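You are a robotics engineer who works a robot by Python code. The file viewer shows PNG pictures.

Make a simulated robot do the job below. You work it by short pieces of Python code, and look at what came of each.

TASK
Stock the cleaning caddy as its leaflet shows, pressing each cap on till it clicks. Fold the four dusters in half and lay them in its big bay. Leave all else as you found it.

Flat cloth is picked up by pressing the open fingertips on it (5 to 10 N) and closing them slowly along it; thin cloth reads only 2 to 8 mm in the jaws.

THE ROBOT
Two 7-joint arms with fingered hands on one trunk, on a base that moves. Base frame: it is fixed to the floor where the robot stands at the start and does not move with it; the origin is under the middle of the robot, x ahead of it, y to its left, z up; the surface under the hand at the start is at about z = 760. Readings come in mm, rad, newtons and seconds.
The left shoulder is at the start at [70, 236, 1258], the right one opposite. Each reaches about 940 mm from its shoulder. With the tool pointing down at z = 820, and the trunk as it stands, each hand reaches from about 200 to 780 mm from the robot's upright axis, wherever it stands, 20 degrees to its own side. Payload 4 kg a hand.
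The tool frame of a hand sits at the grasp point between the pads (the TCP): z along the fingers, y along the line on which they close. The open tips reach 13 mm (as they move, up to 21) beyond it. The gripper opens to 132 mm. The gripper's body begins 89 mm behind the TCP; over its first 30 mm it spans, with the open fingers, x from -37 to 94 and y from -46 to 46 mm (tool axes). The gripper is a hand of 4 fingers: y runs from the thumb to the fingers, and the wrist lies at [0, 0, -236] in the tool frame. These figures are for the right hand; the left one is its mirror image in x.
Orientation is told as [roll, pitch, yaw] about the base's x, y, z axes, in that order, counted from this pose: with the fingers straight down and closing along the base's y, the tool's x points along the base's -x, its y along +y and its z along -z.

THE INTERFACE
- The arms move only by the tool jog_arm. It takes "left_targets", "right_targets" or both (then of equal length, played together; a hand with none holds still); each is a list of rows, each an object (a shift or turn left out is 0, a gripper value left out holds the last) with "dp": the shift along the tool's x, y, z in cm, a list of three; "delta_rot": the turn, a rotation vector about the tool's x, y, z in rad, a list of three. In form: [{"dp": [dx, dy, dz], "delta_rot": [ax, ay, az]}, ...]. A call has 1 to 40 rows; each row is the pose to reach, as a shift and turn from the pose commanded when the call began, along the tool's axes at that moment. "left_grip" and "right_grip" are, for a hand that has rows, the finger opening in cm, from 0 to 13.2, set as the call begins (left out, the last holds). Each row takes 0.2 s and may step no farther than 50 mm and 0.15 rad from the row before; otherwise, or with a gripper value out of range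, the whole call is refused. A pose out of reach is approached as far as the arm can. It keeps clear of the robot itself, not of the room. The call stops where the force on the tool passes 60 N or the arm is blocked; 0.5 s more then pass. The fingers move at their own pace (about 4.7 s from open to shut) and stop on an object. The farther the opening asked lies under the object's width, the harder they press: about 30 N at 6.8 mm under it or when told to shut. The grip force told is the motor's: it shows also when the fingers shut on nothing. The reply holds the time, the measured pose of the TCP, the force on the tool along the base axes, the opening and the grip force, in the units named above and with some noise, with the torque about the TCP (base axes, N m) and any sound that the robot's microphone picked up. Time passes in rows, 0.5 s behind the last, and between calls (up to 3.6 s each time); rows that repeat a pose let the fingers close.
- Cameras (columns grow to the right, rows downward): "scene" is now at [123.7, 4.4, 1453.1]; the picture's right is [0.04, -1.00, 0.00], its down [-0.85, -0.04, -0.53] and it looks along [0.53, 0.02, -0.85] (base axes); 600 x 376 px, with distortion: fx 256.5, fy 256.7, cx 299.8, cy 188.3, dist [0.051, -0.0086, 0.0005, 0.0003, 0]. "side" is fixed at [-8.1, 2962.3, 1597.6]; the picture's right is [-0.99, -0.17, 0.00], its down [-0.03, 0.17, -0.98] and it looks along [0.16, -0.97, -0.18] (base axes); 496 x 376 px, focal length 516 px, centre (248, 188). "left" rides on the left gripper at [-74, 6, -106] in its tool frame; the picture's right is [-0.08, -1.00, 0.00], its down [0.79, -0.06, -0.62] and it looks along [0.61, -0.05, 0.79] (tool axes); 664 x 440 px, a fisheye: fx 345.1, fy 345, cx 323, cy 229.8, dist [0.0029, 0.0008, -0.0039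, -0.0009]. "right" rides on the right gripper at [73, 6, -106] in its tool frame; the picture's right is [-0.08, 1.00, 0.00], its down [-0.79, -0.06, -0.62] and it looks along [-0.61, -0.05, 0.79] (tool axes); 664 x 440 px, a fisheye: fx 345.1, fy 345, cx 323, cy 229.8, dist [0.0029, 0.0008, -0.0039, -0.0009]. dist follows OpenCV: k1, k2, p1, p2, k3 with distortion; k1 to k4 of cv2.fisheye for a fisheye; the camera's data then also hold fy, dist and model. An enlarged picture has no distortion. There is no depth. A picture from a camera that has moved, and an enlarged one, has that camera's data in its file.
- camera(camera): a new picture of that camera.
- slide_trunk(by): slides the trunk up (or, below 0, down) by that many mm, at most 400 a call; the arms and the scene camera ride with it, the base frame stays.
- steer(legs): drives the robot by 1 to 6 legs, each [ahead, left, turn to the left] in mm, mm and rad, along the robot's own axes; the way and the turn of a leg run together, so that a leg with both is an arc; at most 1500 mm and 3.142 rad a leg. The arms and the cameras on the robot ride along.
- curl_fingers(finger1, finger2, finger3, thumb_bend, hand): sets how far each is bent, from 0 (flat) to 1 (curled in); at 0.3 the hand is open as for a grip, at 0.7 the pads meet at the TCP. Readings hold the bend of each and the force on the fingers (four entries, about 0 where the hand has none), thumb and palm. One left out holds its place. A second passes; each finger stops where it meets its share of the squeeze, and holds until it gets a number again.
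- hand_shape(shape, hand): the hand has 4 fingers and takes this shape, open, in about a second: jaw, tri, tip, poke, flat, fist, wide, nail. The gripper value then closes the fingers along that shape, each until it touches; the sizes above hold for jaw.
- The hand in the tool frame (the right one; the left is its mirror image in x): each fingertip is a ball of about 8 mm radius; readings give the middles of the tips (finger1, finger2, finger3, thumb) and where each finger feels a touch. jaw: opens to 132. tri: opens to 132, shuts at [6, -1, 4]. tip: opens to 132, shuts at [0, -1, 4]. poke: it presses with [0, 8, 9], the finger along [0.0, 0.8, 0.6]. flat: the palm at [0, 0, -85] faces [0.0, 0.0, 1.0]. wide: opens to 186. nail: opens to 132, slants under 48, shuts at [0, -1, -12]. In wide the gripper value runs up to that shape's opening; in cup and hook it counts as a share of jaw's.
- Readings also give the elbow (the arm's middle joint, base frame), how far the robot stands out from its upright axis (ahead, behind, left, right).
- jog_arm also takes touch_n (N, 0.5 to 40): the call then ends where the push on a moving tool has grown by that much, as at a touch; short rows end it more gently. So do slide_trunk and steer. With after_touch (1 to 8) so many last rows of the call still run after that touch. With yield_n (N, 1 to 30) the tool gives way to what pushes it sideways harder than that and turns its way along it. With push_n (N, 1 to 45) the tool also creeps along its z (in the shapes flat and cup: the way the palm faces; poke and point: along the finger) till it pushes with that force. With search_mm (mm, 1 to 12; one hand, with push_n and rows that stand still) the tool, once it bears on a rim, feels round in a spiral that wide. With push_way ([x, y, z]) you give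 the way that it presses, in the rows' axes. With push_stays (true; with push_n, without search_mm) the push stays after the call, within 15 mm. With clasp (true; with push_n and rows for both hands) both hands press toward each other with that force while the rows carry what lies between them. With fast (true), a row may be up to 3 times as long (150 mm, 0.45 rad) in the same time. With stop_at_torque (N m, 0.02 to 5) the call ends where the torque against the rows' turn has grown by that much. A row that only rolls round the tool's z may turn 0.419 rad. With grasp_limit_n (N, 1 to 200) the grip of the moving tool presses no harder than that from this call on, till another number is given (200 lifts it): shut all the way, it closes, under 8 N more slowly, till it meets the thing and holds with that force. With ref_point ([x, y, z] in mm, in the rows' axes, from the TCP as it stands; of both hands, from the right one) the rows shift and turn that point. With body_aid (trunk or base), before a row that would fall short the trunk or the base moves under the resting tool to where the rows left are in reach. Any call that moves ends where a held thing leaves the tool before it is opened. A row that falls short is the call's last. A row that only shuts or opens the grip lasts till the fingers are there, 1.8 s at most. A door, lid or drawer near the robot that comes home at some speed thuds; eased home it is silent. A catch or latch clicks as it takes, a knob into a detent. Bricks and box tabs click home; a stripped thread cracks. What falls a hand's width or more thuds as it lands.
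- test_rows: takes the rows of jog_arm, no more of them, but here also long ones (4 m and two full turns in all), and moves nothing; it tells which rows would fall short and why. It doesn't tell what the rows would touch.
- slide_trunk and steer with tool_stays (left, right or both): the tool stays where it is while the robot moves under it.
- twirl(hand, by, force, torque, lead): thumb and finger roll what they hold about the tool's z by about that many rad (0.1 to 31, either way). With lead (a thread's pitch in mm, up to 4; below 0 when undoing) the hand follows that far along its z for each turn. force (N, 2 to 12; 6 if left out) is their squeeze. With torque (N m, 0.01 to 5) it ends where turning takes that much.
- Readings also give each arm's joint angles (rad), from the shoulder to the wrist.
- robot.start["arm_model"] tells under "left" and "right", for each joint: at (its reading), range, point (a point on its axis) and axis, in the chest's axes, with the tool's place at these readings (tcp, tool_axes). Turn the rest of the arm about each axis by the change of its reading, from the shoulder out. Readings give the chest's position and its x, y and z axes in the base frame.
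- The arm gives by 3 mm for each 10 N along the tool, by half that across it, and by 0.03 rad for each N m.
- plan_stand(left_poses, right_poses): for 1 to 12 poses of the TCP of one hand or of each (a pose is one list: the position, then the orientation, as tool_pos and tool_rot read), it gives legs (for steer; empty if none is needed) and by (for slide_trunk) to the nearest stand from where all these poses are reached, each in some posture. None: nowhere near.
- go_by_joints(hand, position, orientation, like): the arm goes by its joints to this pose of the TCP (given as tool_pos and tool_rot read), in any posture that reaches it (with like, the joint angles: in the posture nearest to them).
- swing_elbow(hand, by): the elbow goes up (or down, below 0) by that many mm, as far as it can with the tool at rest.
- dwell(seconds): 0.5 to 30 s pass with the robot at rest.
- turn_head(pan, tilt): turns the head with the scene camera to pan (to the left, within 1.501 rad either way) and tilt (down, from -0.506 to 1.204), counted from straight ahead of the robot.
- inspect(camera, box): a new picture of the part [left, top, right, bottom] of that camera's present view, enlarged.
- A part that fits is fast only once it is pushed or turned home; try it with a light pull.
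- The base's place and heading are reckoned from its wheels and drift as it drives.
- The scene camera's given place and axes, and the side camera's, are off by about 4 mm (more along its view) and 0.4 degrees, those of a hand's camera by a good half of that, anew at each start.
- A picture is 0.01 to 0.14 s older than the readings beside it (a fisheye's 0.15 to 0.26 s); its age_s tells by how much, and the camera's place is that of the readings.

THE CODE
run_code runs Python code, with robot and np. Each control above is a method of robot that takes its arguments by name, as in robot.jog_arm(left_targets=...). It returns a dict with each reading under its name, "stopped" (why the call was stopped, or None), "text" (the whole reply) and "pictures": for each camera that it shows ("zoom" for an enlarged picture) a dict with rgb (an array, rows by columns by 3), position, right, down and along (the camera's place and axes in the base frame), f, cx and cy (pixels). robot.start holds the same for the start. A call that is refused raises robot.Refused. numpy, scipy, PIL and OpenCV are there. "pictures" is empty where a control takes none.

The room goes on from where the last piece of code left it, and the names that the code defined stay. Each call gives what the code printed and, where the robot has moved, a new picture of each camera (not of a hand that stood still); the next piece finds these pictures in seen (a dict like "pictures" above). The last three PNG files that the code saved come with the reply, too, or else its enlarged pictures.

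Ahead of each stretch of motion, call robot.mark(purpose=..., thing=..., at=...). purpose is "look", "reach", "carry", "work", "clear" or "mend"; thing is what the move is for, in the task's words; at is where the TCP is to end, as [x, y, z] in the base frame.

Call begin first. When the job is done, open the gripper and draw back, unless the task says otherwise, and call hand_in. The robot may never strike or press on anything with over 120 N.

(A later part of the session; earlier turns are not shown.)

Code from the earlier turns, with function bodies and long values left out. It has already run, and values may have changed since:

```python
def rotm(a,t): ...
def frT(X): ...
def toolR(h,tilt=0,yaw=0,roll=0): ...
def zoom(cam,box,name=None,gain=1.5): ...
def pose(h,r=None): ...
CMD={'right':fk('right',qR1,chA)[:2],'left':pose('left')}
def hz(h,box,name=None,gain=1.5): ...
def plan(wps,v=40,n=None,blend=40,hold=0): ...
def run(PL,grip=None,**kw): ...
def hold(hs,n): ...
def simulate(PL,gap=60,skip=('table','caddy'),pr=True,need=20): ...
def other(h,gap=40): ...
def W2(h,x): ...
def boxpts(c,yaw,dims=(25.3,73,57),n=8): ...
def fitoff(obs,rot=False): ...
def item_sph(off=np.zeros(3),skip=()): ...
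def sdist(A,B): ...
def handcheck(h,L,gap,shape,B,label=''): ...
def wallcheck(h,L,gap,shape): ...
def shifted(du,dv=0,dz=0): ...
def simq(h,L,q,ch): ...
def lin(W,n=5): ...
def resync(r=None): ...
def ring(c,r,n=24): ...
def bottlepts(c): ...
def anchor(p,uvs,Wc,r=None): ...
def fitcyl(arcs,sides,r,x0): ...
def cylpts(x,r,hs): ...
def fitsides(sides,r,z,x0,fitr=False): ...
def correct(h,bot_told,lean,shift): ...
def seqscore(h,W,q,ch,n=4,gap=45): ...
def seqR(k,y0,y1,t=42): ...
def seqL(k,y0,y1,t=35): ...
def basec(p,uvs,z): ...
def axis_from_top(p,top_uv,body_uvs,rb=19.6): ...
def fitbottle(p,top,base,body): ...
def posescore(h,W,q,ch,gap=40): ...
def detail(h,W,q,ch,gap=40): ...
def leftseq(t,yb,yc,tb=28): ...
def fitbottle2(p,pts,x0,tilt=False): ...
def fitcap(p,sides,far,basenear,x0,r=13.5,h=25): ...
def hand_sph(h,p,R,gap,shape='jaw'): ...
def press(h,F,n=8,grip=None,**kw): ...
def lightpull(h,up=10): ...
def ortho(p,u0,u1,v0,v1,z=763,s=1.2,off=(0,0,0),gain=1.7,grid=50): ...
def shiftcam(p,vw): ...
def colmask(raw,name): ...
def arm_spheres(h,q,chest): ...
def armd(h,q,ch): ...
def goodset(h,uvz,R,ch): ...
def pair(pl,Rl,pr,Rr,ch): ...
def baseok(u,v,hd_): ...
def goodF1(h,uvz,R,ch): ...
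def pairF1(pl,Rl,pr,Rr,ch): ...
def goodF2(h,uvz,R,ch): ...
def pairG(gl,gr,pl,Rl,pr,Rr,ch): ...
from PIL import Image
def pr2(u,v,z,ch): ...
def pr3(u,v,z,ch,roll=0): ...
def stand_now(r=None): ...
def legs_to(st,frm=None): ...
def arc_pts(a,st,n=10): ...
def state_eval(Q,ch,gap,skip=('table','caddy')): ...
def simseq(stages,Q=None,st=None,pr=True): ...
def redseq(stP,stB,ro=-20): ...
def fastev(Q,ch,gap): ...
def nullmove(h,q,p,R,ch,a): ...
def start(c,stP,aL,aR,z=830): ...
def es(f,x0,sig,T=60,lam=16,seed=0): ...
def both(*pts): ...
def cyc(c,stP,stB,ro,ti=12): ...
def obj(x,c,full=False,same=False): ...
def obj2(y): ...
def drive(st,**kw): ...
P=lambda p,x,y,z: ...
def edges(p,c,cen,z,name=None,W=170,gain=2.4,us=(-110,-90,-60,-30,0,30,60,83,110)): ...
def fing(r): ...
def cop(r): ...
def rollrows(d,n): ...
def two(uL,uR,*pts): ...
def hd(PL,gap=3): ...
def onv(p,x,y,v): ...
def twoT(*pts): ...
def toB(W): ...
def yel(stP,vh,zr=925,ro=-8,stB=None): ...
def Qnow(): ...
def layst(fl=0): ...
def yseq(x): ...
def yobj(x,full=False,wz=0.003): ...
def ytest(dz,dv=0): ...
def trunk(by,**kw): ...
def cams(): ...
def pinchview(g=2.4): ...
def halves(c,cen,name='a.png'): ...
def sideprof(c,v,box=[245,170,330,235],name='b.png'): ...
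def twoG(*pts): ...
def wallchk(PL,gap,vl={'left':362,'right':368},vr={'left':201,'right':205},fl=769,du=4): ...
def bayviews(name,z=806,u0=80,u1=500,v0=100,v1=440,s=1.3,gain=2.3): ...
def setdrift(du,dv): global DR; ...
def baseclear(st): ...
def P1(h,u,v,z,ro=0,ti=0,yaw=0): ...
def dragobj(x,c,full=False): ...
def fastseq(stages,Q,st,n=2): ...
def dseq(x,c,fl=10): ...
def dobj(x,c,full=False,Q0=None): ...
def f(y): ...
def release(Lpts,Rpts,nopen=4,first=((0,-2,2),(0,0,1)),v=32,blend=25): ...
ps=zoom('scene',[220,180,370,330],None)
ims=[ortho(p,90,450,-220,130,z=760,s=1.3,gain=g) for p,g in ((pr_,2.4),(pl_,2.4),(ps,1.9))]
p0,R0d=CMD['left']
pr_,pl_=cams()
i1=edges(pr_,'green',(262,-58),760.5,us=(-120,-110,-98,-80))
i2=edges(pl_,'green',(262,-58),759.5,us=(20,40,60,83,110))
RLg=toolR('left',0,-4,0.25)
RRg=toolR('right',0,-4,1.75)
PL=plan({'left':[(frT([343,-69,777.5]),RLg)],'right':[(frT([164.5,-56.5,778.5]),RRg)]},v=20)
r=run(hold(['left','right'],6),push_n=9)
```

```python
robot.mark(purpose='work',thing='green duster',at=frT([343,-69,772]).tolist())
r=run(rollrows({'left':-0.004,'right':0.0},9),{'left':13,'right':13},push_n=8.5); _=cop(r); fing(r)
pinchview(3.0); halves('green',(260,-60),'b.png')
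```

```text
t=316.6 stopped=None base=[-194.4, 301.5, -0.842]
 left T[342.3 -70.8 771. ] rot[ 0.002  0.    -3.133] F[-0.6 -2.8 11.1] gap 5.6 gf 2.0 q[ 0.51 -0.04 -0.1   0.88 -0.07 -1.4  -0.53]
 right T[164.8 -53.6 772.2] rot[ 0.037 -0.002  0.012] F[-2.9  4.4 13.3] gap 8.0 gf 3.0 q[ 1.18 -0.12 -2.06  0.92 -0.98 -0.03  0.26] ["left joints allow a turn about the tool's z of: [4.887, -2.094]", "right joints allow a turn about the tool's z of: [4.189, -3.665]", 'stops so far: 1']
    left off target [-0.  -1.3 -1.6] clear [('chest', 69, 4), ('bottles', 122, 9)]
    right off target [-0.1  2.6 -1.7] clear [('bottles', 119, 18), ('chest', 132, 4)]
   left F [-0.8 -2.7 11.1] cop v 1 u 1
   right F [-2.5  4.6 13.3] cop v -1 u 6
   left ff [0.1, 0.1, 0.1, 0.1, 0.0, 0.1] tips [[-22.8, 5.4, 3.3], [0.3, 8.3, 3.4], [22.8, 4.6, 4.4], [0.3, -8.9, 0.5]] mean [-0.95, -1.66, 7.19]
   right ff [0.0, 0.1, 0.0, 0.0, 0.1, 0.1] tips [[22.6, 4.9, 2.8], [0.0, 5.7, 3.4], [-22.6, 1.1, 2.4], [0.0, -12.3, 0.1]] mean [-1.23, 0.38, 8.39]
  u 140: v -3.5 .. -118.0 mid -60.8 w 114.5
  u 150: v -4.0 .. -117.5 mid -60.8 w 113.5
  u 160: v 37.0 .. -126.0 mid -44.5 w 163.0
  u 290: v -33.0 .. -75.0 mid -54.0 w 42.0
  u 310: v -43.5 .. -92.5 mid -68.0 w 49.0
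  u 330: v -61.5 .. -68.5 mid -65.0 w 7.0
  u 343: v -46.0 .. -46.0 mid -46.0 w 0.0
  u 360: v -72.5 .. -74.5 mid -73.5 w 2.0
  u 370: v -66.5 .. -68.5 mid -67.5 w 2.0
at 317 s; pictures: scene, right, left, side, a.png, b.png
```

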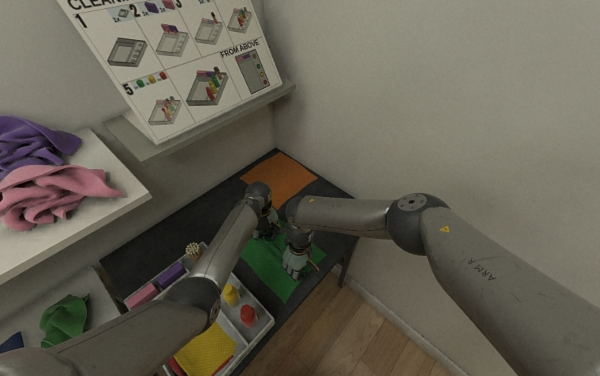

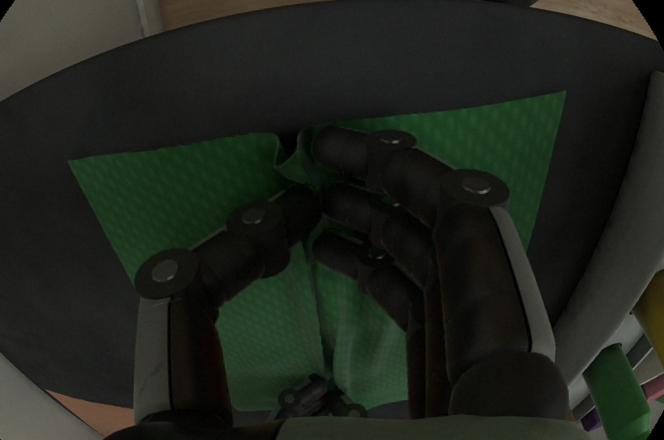

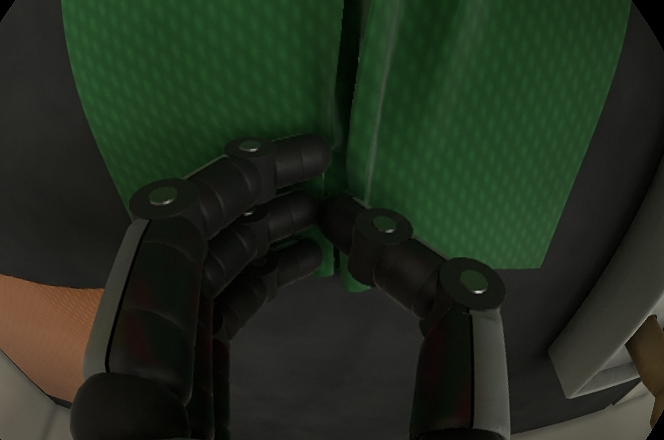

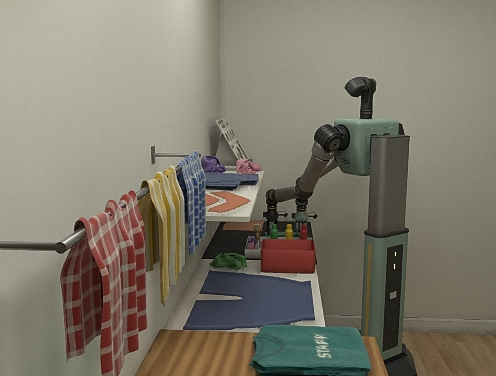

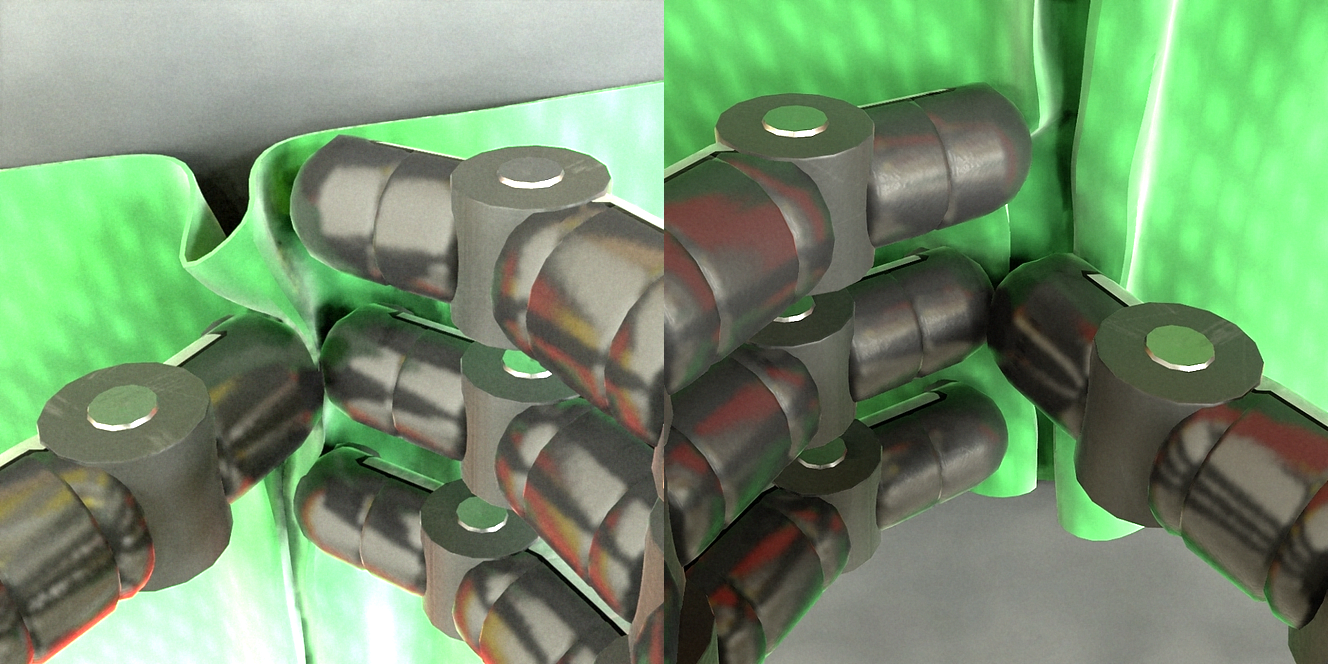

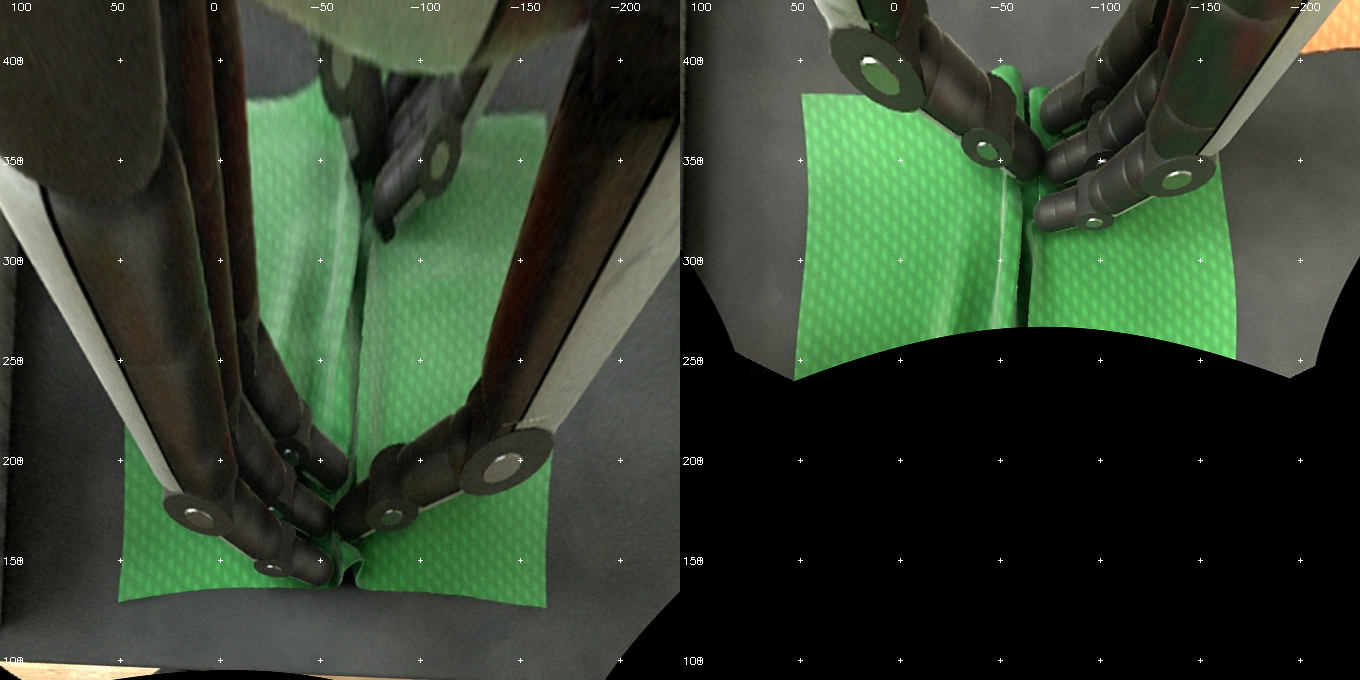

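```python
robot.mark(purpose='mend',thing='green duster',at=frT([341,-62,772]).tolist())
pL0,RL0=CMD['left']; pR0,RR0=CMD['right']
r=run({'left':[(pL0+frT([0,0,z]),RL0) for z in (8,16,20,20)],'right':[(pR0,RR0)]*4},{'right':0},grasp_limit_n=12)
r=run({'left':[(CMD['left'][0]+frT([-1,8,0])*t,RL0) for t in (.3,.6,.9,1,1)],'right':[(pR0+frT([0,0,z]),RR0) for z in (5,11,16,19,20)]},{'left':32})
fing(r); pinchview(3.0)
pr_,pl_=cams(); _=edges(pl_,'green',(262,-58),759.5,'b.png',us=(20,40,60,83,110))
```

```text
t=318.3 stopped=stopped in row 4 (left hand): the held thing left the tool; the commanded pose is now the measured one base=[-194.3, 301.3, -0.842]
 left T[342.4 -69.7 784.5] rot[-0.005 -0.003 -3.131] F[-0.1 -0.2 -0.2] gap 12.0 gf 0.0 q[ 0.49 -0.04 -0.1   0.96 -0.08 -1.46 -0.53]
 right T[165.5 -54.3 773.9] rot[0.038 0.002 0.012] F[-2.2  0.9  4. ] gap 3.0 gf 12.2 q[ 1.18 -0.11 -2.06  0.94 -0.99 -0.03  0.26] ["left joints allow a turn about the tool's z of: [4.887, -2.094]", "right joints allow a turn about the tool's z of: [4.189, -3.665]", 'stops so far: 1', 'stopped in row 4 (left hand): the held thing left the tool; the commanded pose is now the measured one']
    left off target [ 0.1  1.1 -6.5] clear [('chest', 67, 4), ('bottles', 126, 9)]
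    right off target [ 0.6 -0.8  1.7] clear [('bottles', 120, 18), ('chest', 133, 4)]
t=319.9 stopped=None base=[-194.3, 301.4, -0.842]
 left T[340.9 -60.3 784.7] rot[ 0.001  0.002 -3.131] F[-0.2 -0.4 -0.4] gap 30.8 gf 0.1 q[ 0.45 -0.04 -0.1   1.02 -0.08 -1.47 -0.53]
 right T[164.5 -54.5 790.3] rot[0.037 0.    0.012] F[-0.1  0.1 -0.1] gap 0.0 gf 11.6 q[ 1.22 -0.08 -2.03  1.01 -1.01 -0.05  0.29] ["left joints allow a turn about the tool's z of: [4.887, -2.443]", "right joints allow a turn about the tool's z of: [4.014, -3.665]", 'stops so far: 1']
    left off target [-0.6  1.4  0.2] clear [('chest', 65, 4), ('bottles', 120, 9)]
    right off target [-0.4 -0.9 -1.9] clear [('bottles', 120, 18), ('chest', 139, 4)]
   left ff [0.1, 0.0, 0.1, 0.0, 0.1, 0.0] tips [[-22.5, 24.1, 5.2], [-0.4, 24.0, 5.7], [22.6, 24.0, 5.5], [-0.5, -24.5, 4.8]] mean None
   right ff [0.0, 0.0, 0.0, 0.1, 0.0, 0.0] tips [[23.6, -0.5, 2.8], [-0.2, 5.0, 6.4], [-23.4, -4.4, 2.8], [0.0, -10.6, 1.9]] mean None
  u 282: v 47.5 .. -166.0 mid -59.2 w 213.5
  u 302: v 45.5 .. -164.0 mid -59.2 w 209.5
  u 322: v 44.5 .. -161.5 mid -58.5 w 206.0
  u 345: v 45.0 .. -103.0 mid -29.0 w 148.0
  u 372: v 40.0 .. -85.0 mid -22.5 w 125.0
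  v -158: u 250.5 .. 339.5
  v -58: u 265.5 .. 381.0
  v 42: u 248.0 .. 371.5
at 320 s; pictures: scene, right, left, side, a.png, b.png
```

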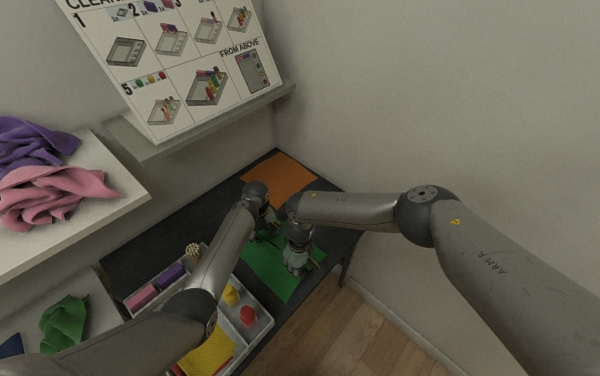

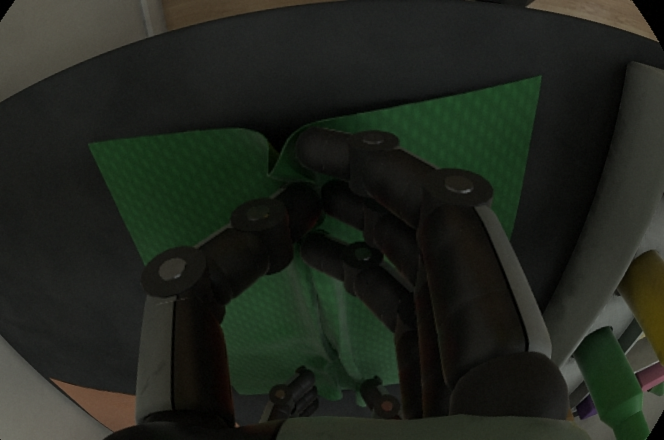

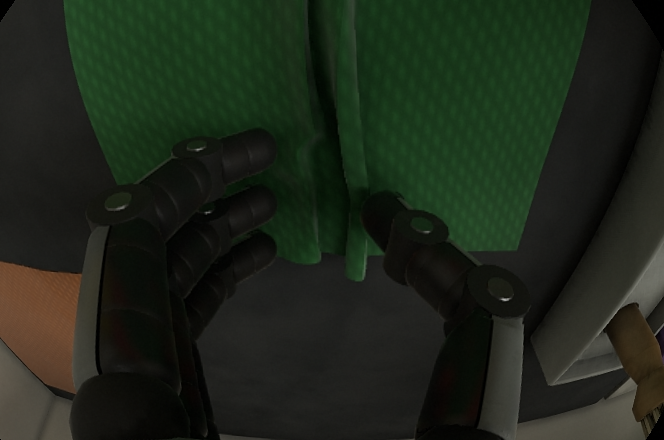

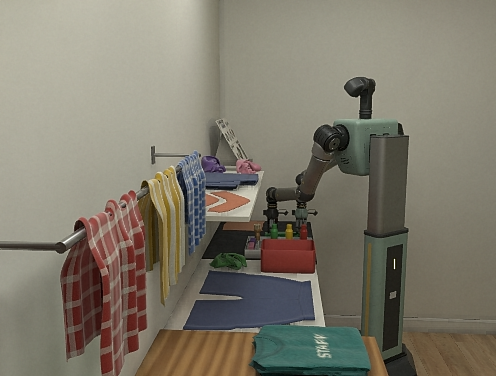

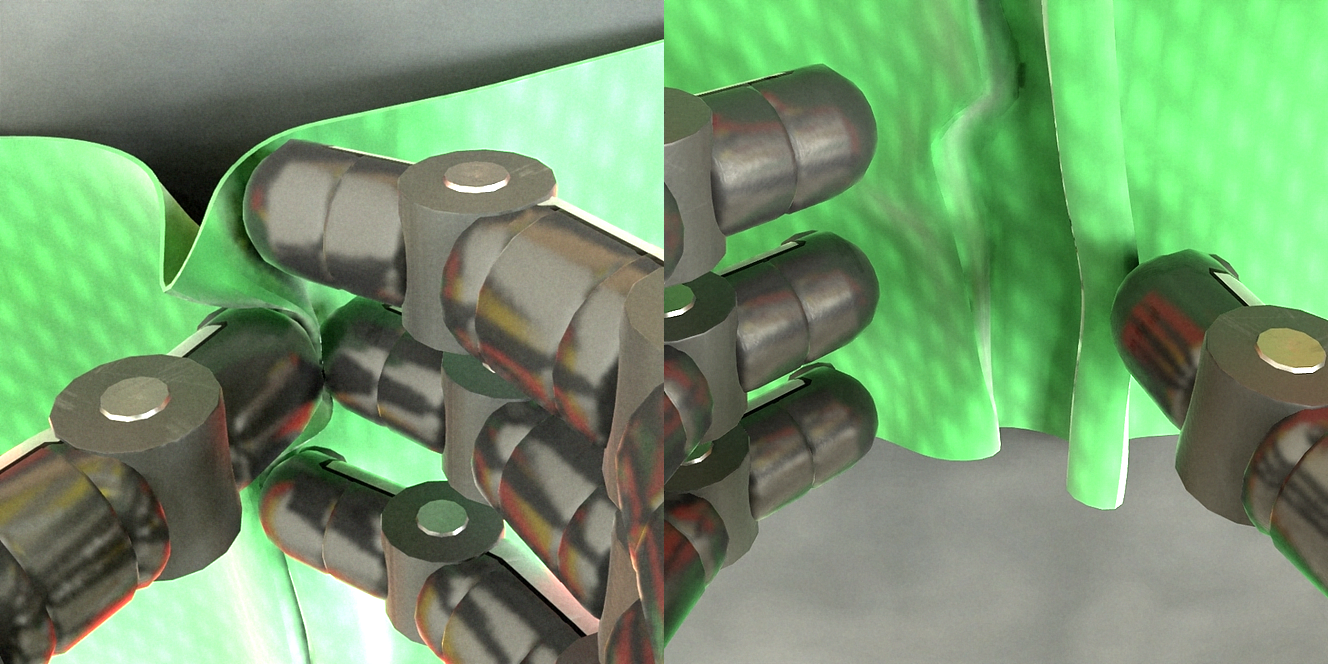

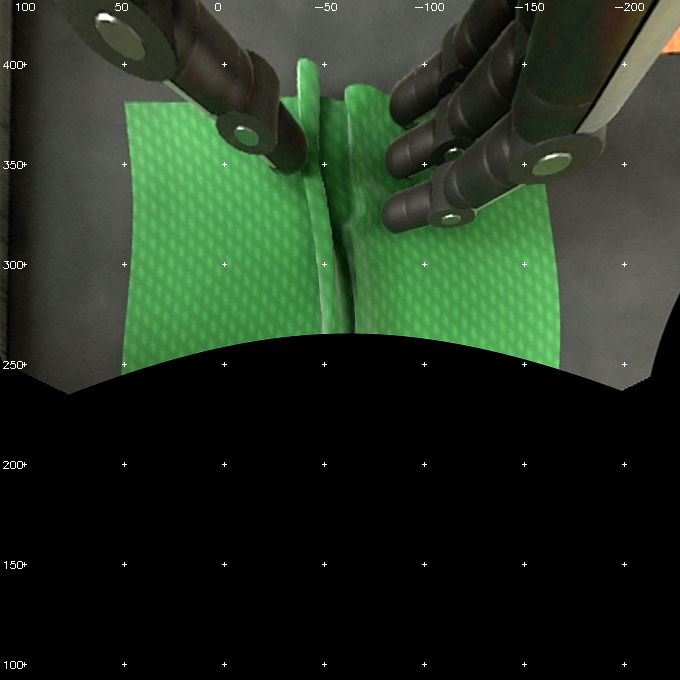

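```python
resync()
RLg=toolR('left',0,-4,0.0)
r=run({'left':[(frT([340.5,v,z]),RLg) for v,z in ((-61.5,784.5),(-63,783),(-63.5,780),(-63.5,777.5))]},{'left':43},grasp_limit_n=28)
r=run(hold(['left'],5),push_n=7); _=cop(r)
robot.mark(purpose='work',thing='green duster',at=frT([340.5,-63.5,772]).tolist())
r=run(hold(['left'],7),{'left':14},push_n=6); fing(r); pinchview(3.0)
```

```text
t=321.1 stopped=None base=[-194.3, 301.4, -0.842]
 left T[340.5 -64.3 776.8] rot[ 0.     0.002 -3.131] F[ 0.  -0.6 -0.3] gap 42.2 gf 0.0 q[ 0.47 -0.04 -0.1   0.97 -0.08 -1.44 -0.53] ["left joints allow a turn about the tool's z of: [4.887, -2.443]", 'stops so far: 1']
    left off target [ 0.  -0.8 -0.7] clear [('chest', 66, 4), ('bottles', 118, 9)]
t=322.4 stopped=None base=[-194.3, 301.4, -0.842]
 left T[340.8 -64.5 772.9] rot[-0.003  0.004 -3.131] F[-0.6  0.   7.5] gap 43.0 gf 0.1 q[ 0.48 -0.04 -0.11  0.94 -0.08 -1.42 -0.52] ["left joints allow a turn about the tool's z of: [4.887, -2.443]", 'stops so far: 1']
    left off target [ 0.3 -1.  -4.6] clear [('chest', 67, 4), ('bottles', 118, 9)]
   left F [-0.6  0.   7.5] cop v 31 u 2
   right F [-0.2  0.1 -0.3] cop v -26 u 61
t=325.2 stopped=None base=[-194.3, 301.4, -0.842]
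 left T[340.3 -65.8 771.7] rot[ 0.002 -0.002 -3.133] F[-1.7 -1.   6.5] gap 8.6 gf 0.7 q[ 0.48 -0.04 -0.1   0.94 -0.08 -1.42 -0.53] ["left joints allow a turn about the tool's z of: [4.887, -2.443]", 'stops so far: 1']
    left off target [-0.5 -1.3 -1.2] clear [('chest', 67, 4), ('bottles', 118, 9)]
   left ff [0.0, 0.0, 0.0, 0.0, 0.0, 0.0] tips [[-22.5, 10.3, 3.4], [-0.3, 9.3, 3.6], [22.4, 9.0, 3.7], [0.3, -11.2, 2.4]] mean [-1.35, -0.96, 6.97]
   right ff [0.0, 0.0, 0.0, 0.0, 0.0, 0.2] tips [[22.8, -3.1, 2.3], [-0.2, 5.0, 6.4], [-22.8, -5.9, 2.9], [0.2, -10.9, 3.2]] mean [-0.01, 0.04, 0.1]
at 325 s; pictures: scene, left, side, a.png
```

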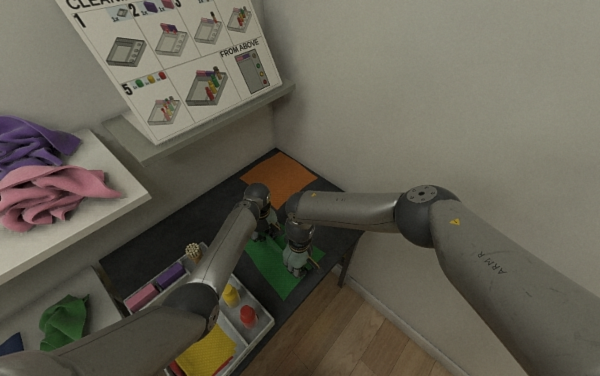

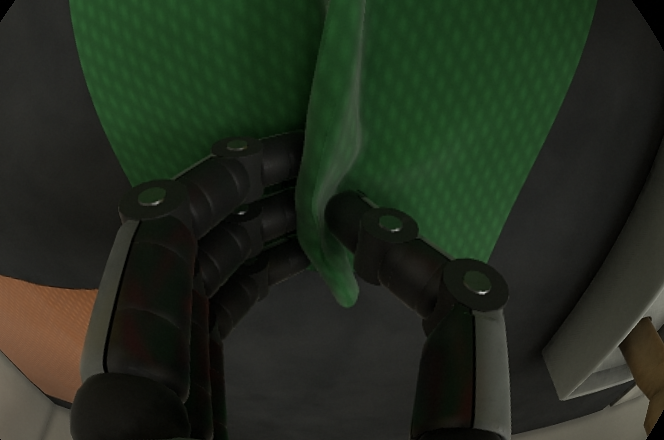

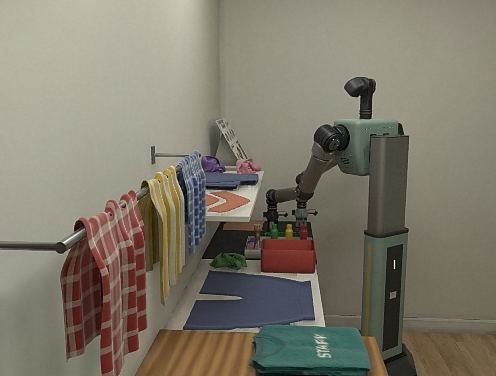

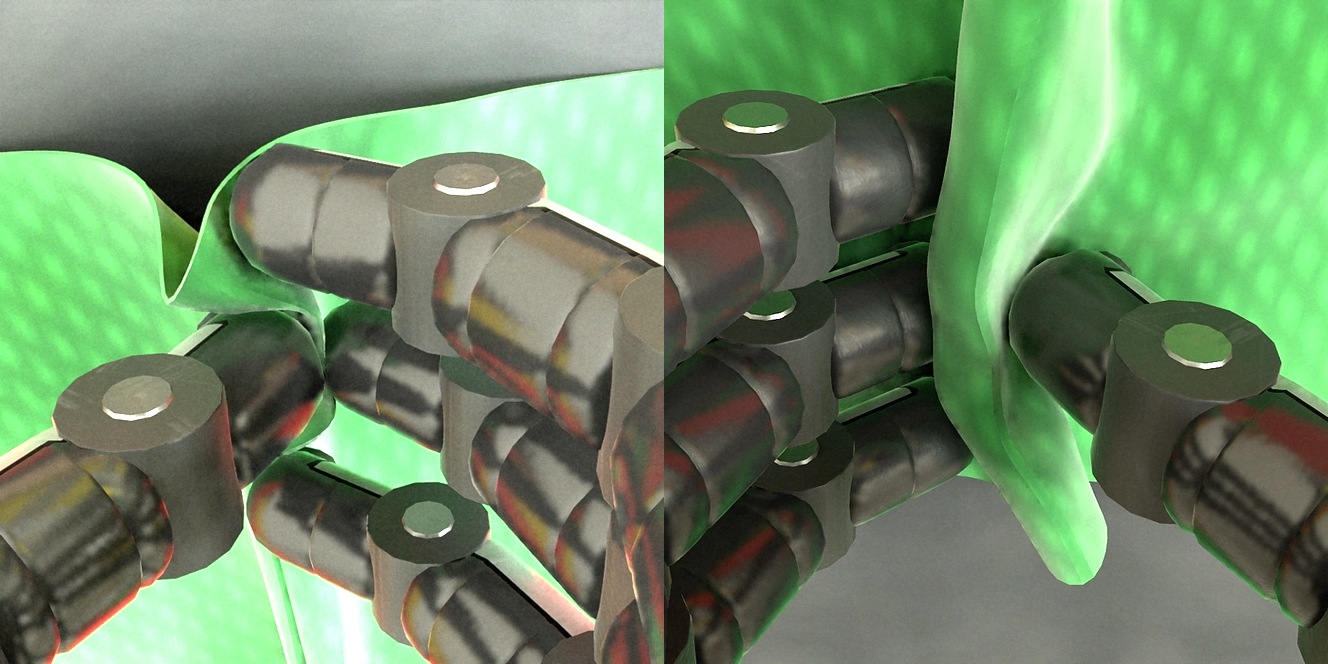

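```python
pr_,pl_=cams(); i1=edges(pl_,'green',(262,-58),759.5,None,us=(0,20,40,60,80,100,110)); i2=ortho(pr_,92,432,-228,112,z=760.5,s=2,gain=2.4)[0]
Image.fromarray(np.hstack([i2,i1])).save('b.png')
a=hz('right',[270,240,390,425],'a.png',2.4)
```

```text
u 262: v 35.5 .. -28.0 mid 3.8 w 63.5
  u 282: v 32.0 .. -50.5 mid -9.2 w 82.5
  u 302: v 27.5 .. -51.0 mid -11.8 w 78.5
  u 322: v 23.5 .. -50.5 mid -13.5 w 74.0
  u 342: v 20.0 .. -43.5 mid -11.8 w 63.5
  u 362: v 17.0 .. -15.0 mid 1.0 w 32.0
  u 372: v 15.0 .. 1.5 mid 8.2 w 13.5
at 325 s; pictures: b.png, a.png
```

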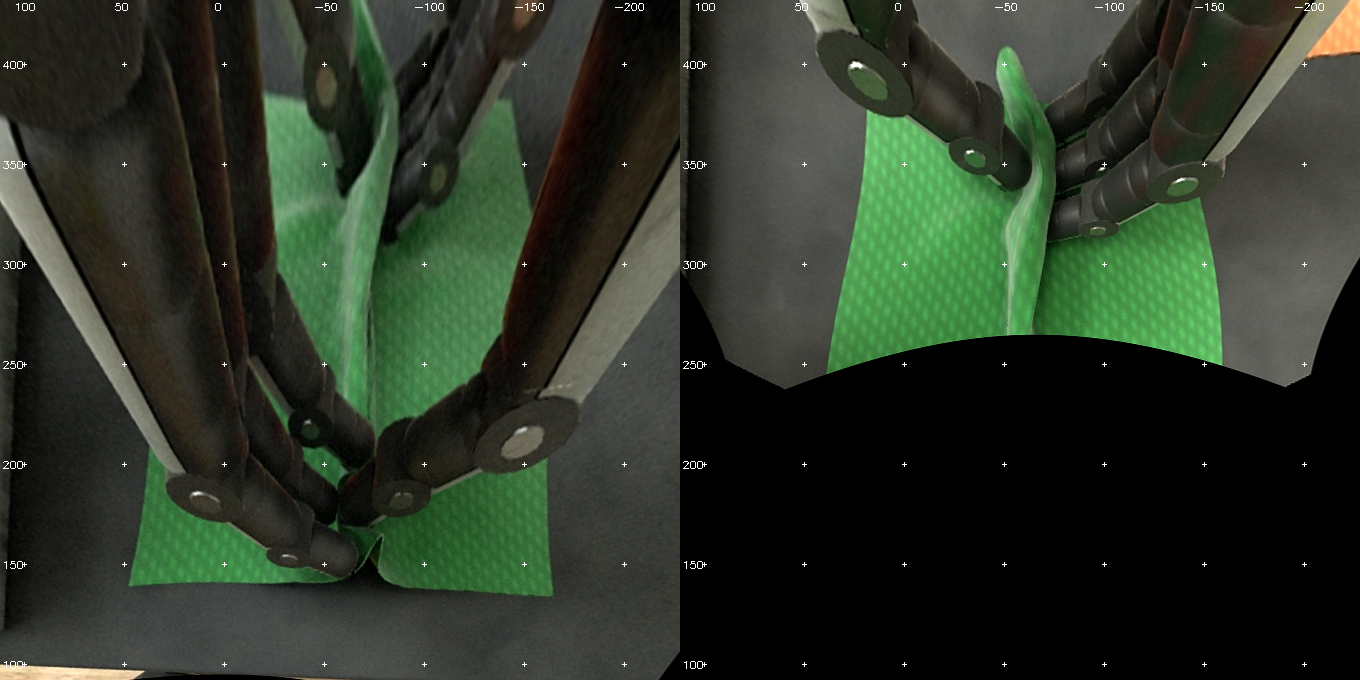

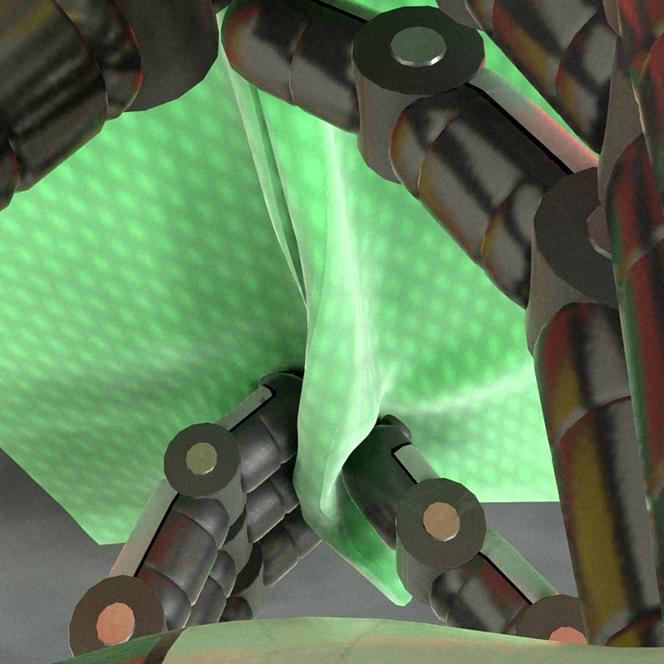

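```python
r=run(hold(['left'],4),{'left':0},grasp_limit_n=12)
CMD['left']=(CMD['left'][0]+frT([0,0,-3]),CMD['left'][1])
W={'left':[P1('left',340,-66,803,0,0,-4),P1('left',337,-78,875,-3,3,-3),P1('left',326,-122,1018,-14,12)],
   'right':[P1('right',166,-55,806,0,0,-4),P1('right',164,-70,878,-3,3,-3),P1('right',154,-122,1024,-14,12)]}
PL=plan(toB(W),v=26,blend=30); simulate(PL,5,need=30); print(hd(PL)); print([int(np.linalg.norm(a[0]-b[0])) for a,b in zip(PL['left'],PL['right'])])
robot.mark(purpose='carry',thing='green duster',at=frT([326,-122,1018]).tolist())
r=run(PL); fing(r)
sideprof('green',-122)
b=hz('right',[240,20,420,200],None); c=hz('left',[230,40,450,320],None)
Image.fromarray(np.clip(np.hstack([b['rgb'],c['rgb']]).astype(float)*3,0,255).astype(np.uint8)).save('a.png')
```

```text
t=326.4 stopped=None base=[-194.3, 301.4, -0.842]
 left T[340.3 -66.  771.5] rot[ 0.003 -0.002 -3.134] F[-1.6 -1.4  5.5] gap 4.8 gf 12.5 q[ 0.48 -0.04 -0.1   0.94 -0.08 -1.42 -0.53] ["left joints allow a turn about the tool's z of: [4.887, -2.443]", 'stops so far: 1']
    left off target [-0.  -0.2 -0.2] clear [('chest', 67, 4), ('bottles', 118, 9)]
 sim left 13 rows clear (61, 'chest', 4, 4) margin (0.22, 6, 12) err 0.0 q [ 0.48 -0.02 -0.26  1.62 -0.02 -1.78 -0.35]
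 sim right 13 rows clear (120, 'bottles', 18, 0) margin (0.22, 5, 12) err 0.1 q [ 1.65  0.22 -1.87  1.74 -1.24 -0.29  0.55]
[14, 10, 9, 9, 9, 10, 12, 13, 15, 17, 19, 20, 21]
[176, 174, 174, 173, 173, 173, 172, 172, 172, 172, 172, 172, 172]
t=329.5 stopped=None base=[-194.3, 301.4, -0.842]
 left T[ 325.2 -120.3 1017.8] rot[ 0.248  0.204 -3.01 ] F[-0.3 -0.2 -0.7] gap 0.0 gf 11.5 q[ 0.47 -0.02 -0.26  1.64 -0.03 -1.8  -0.33]
 right T[ 152.4 -121.2 1024.3] rot[-0.253 -0.206  0.133] F[-0.5  0.  -0.3] gap 0.0 gf 11.8 q[ 1.65  0.23 -1.85  1.77 -1.26 -0.3   0.57] ["left joints allow a turn about the tool's z of: [2.618, -4.189]", "right joints allow a turn about the tool's z of: [2.443, -3.84]", 'stops so far: 1']
    left off target [-0.8  1.7 -0.2] clear [('chest', 66, 4), ('shelfL', 127, 17)]
    right off target [-1.6  0.8  0.3] clear [('chest', 186, 4), ('rwall', 193, 5)]
   left ff [0.1, 0.1, 0.0, 0.0, 0.0, 0.1] tips [[-22.8, -0.6, 2.3], [-1.0, 12.4, 7.4], [22.2, -0.8, 3.1], [0.5, -4.4, 2.4]] mean None
   right ff [0.0, 0.0, 0.1, 0.0, 0.1, 0.0] tips [[22.8, -3.1, 2.3], [-0.2, 5.0, 6.4], [-22.8, -5.9, 2.9], [0.2, -10.9, 3.2]] mean None
[ 359. -122.  930.] [ 359. -122.  959.]
[ 333. -122.  926.] [ 333. -122. 1003.]
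[ 305. -122.  920.] [ 307. -122. 1025.]
[ 279. -122.  914.] [ 280. -122. 1024.]
[ 252. -122.  908.] [ 253. -122. 1022.]
[ 225. -122.  905.] [ 226. -122. 1018.]
[ 198. -122.  904.] [ 200. -122.  988.]
[ 171. -122.  904.] [ 172. -122.  966.]
[ 144. -122.  902.] [ 145. -122.  962.]
[[181.916 128.996]
 [348.213 125.347]]
at 330 s; pictures: scene, right, left, side, b.png, a.png
```

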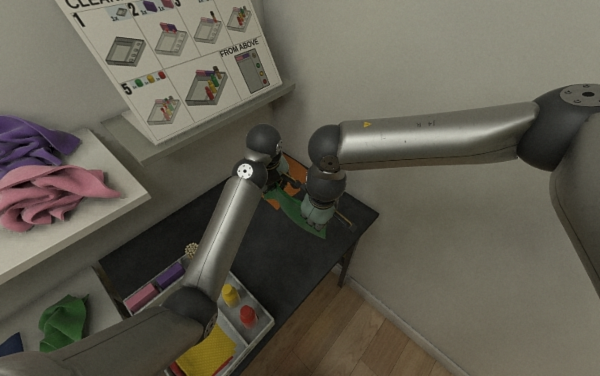

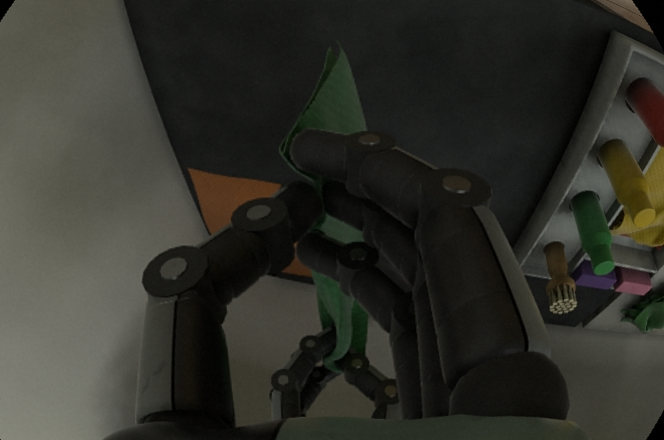

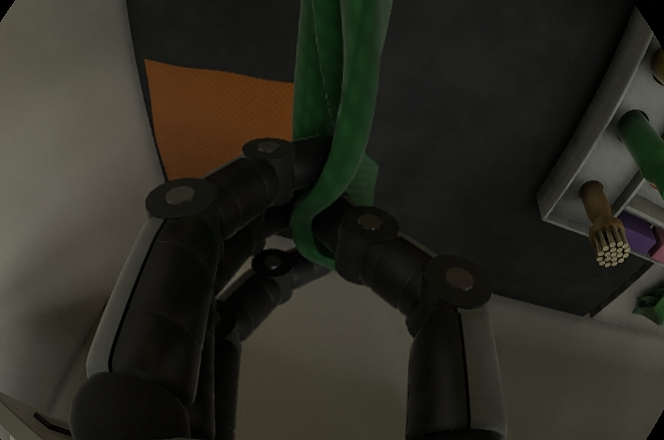

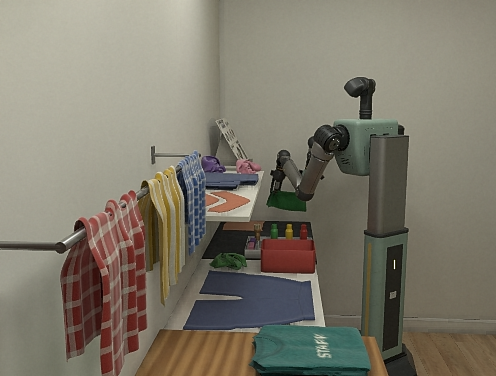

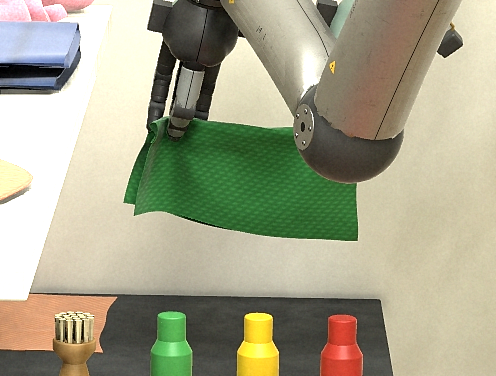

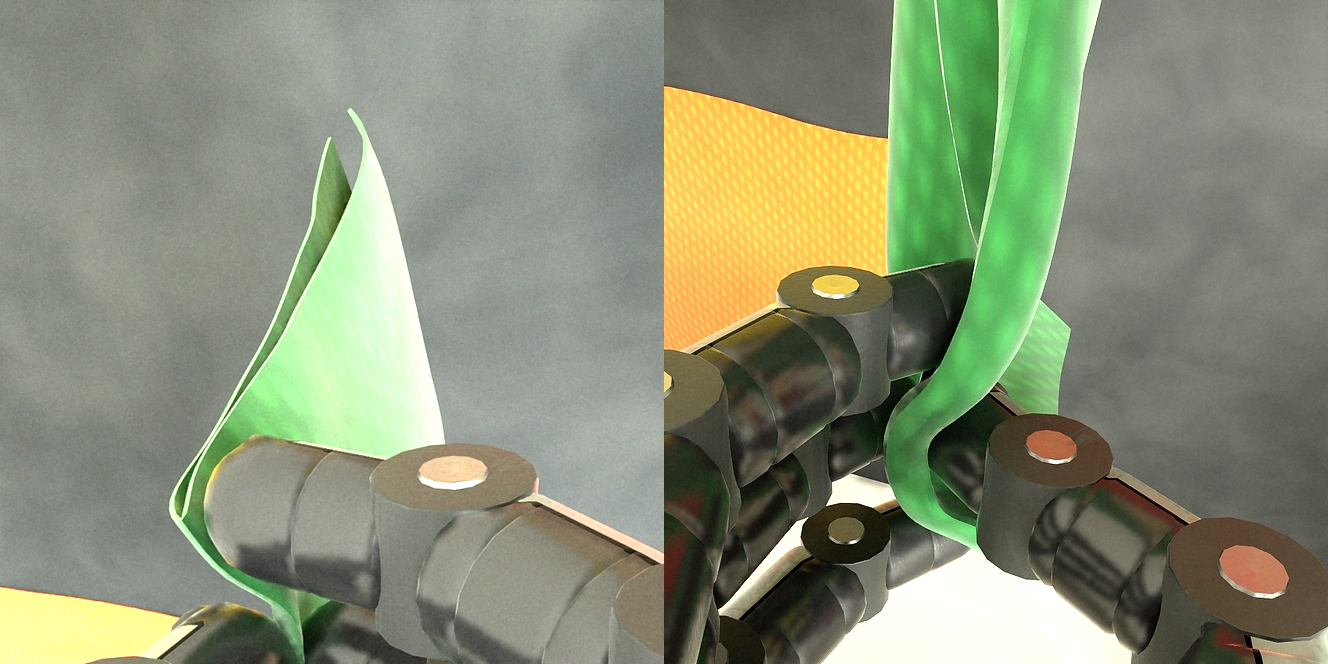

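```python
resync(); s=stand_now(); setdrift(4,-13)
st2=(s[0]-2,s[1]+346,s[2],s[3])
_=simseq([('drive','base',st2,3)]); print(baseclear(st2),baseclear((st2[0],400,st2[2])))
robot.mark(purpose='carry',thing='green duster',at=frT([323,225,1018]).tolist())
r=drive(st2)
_=bayviews('a.png')
```

```text
drive    lt(31, 'shelfU', 17) lm(0.21, 6) rt(96, 'arm', -1) rm(0.21, 5) as(85.3, 9, 10) hs(23.3, 3, 15) E0.0 
         [ 0.47 -0.02 -0.26  1.64 -0.03 -1.8  -0.33] [ 1.65  0.23 -1.85  1.77 -1.26 -0.3   0.57]
69.15828034407176 23.900499414748424
leg [-277.594  206.547    0.   ]
t=333.1 stopped=None base=[-219.6, 649.7, -0.859]
 left T[ 321.9  223.9 1017.9] rot[ 0.247  0.204 -3.021] F[-0.5 -0.1 -0.5] gap 0.0 gf 12.1 q[ 0.47 -0.02 -0.26  1.64 -0.03 -1.8  -0.33]
 right T[ 149.   224.6 1024.7] rot[-0.253 -0.206  0.121] F[-0.3 -0.2 -0.3] gap 0.0 gf 12.2 q[ 1.65  0.23 -1.85  1.77 -1.26 -0.3   0.57] ['stops so far: 1']
[-161.3  661.6  -53.7  128.5]
at 334 s; pictures: scene, right, left, side, a.png
```

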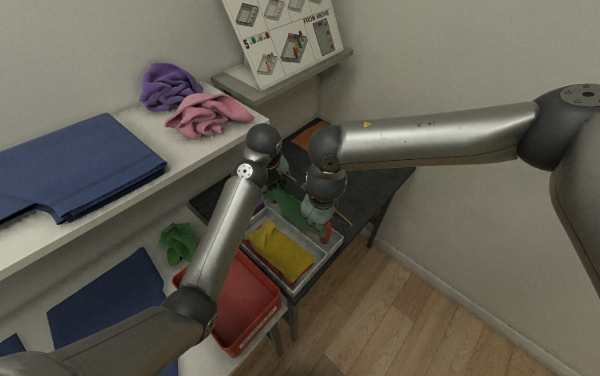

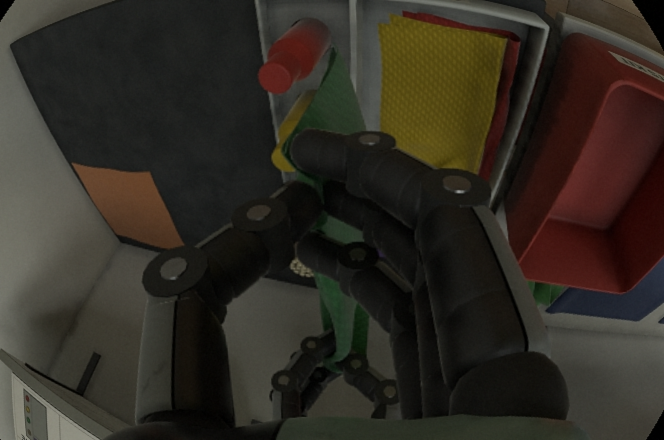

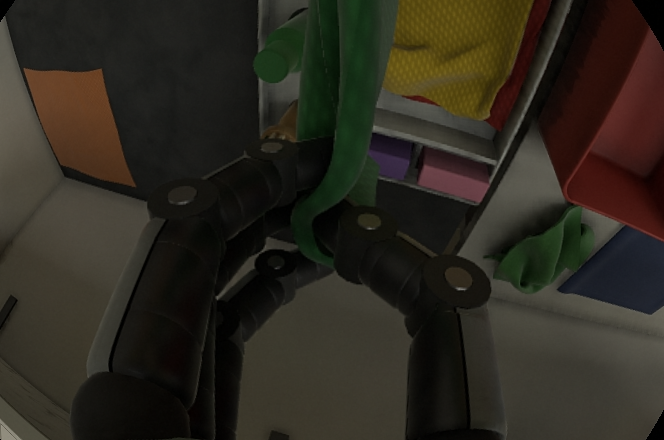

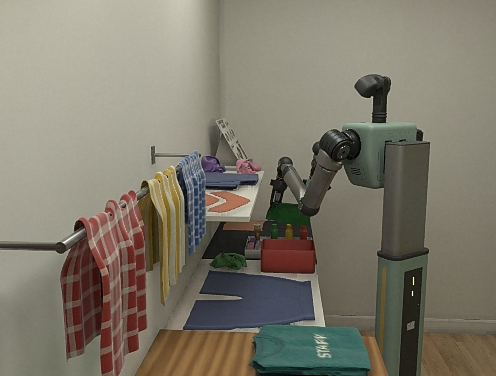

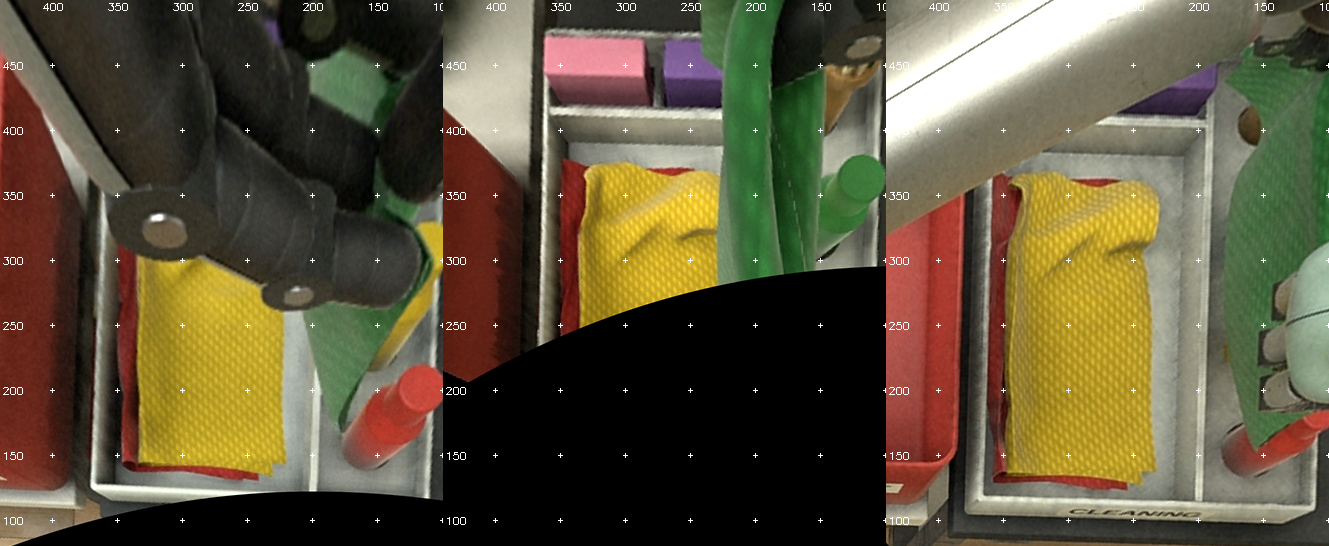

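```python
VL={'left':356,'right':363}; VR={'left':195,'right':200}
W=twoG(((339,222,930,-8,13),(167,216,945,-8,12)),((349,221,873,-3,8),(178,215,894,0,7)),((350,247,860,-1,5),(178,245,880,4,5)),((350,281,832,2,2),(178,290,845,10,2)),((350,304,808,4,0),(178,321,810,15,0)),((350,305,803,4,0),(178,322,804,15,0)))
PL=plan(toB(W),v=19,blend=14)
simulate(PL,3,skip=('table','caddy','bottles'),need=15); print(hd(PL)); wallchk(PL,3,VL,VR,fl=784); wallchk({h:L[-1:] for h,L in PL.items()},18,VL,VR,fl=784)
print([int(np.linalg.norm(a[0]-b[0])) for a,b in zip(PL['left'],PL['right'])])
```

```text
sim left 17 rows clear (27, 'bin', 27, 16) margin (0.23, 6, 0) err 0.2 q [ 0.46 -0.01 -0.09  1.06 -0.11 -1.58 -0.44]
 sim right 17 rows clear (21, 'bin', 24, 16) margin (0.23, 5, 0) err 0.1 q [ 1.2  -0.13 -1.99  0.83 -1.03  0.21  0.09]
[22, 23, 24, 25, 25, 25, 23, 22, 20, 18, 16, 13, 10, 8, 6, 6, 6]
   left {'lwall': 15, 'div': 51, 'near': 160, 'far': 25, 'bin': 21, 'floor': 4, 'caps': 17, 'bodies': 25}
   right {'lwall': 14, 'div': 61, 'near': 18, 'far': 189, 'bin': 21, 'floor': 3, 'caps': 17, 'bodies': 35}
   left {'lwall': 11, 'div': 59, 'near': 160, 'far': 25, 'bin': 18, 'floor': 3, 'caps': 77, 'bodies': 69}
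   right {'lwall': 10, 'div': 58, 'near': 18, 'far': 189, 'bin': 18, 'floor': 1, 'caps': 78, 'bodies': 74}
[172, 172, 172, 172, 172, 172, 172, 172, 172, 172, 172, 172, 172, 172, 172, 172, 172]
at 334 s; pictures: none, as the robot has not moved
```

```python
robot.mark(purpose='carry',thing='green duster',at=frT([350,305,803]).tolist())
r=run(PL); fing(r)
_=bayviews('a.png',z=778)
```

```text
t=337.3 stopped=None base=[-219.5, 649.6, -0.859]
 left T[351.1 304.9 802.5] rot[-0.072  0.002 -3.065] F[-0.2 -0.3 -0.4] gap 0.0 gf 12.0 q[ 0.45 -0.   -0.1   1.08 -0.12 -1.58 -0.43]
 right T[178.9 320.8 803.7] rot[0.258 0.    0.078] F[-0.2  0.2  0.1] gap 0.0 gf 11.6 q[ 1.2  -0.12 -1.97  0.86 -1.03  0.19  0.1 ] ["left joints allow a turn about the tool's z of: [4.887, -3.316]", "right joints allow a turn about the tool's z of: [3.84, -3.491]", 'stops so far: 1']
    left off target [ 1.1 -0.1 -0.5] clear [('bin', 27, 27), ('bottles', 64, 18)]
    right off target [ 0.9 -1.2 -0.3] clear [('bin', 22, 18), ('bottles', 69, 14)]
   left ff [0.1, 0.0, 0.0, 0.0, 0.0, 0.0] tips [[-22.7, -1.2, 2.4], [0.1, 12.5, 8.2], [22.7, -2.9, 2.7], [0.5, -4.4, 2.4]] mean None
   right ff [0.0, 0.1, 0.1, 0.1, 0.0, 0.1] tips [[22.8, -3.1, 2.3], [-0.2, 5.0, 6.4], [-22.8, -5.9, 2.9], [-0.2, -10.2, 2.6]] mean None
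at 337 s; pictures: scene, right, left, side, a.png
```

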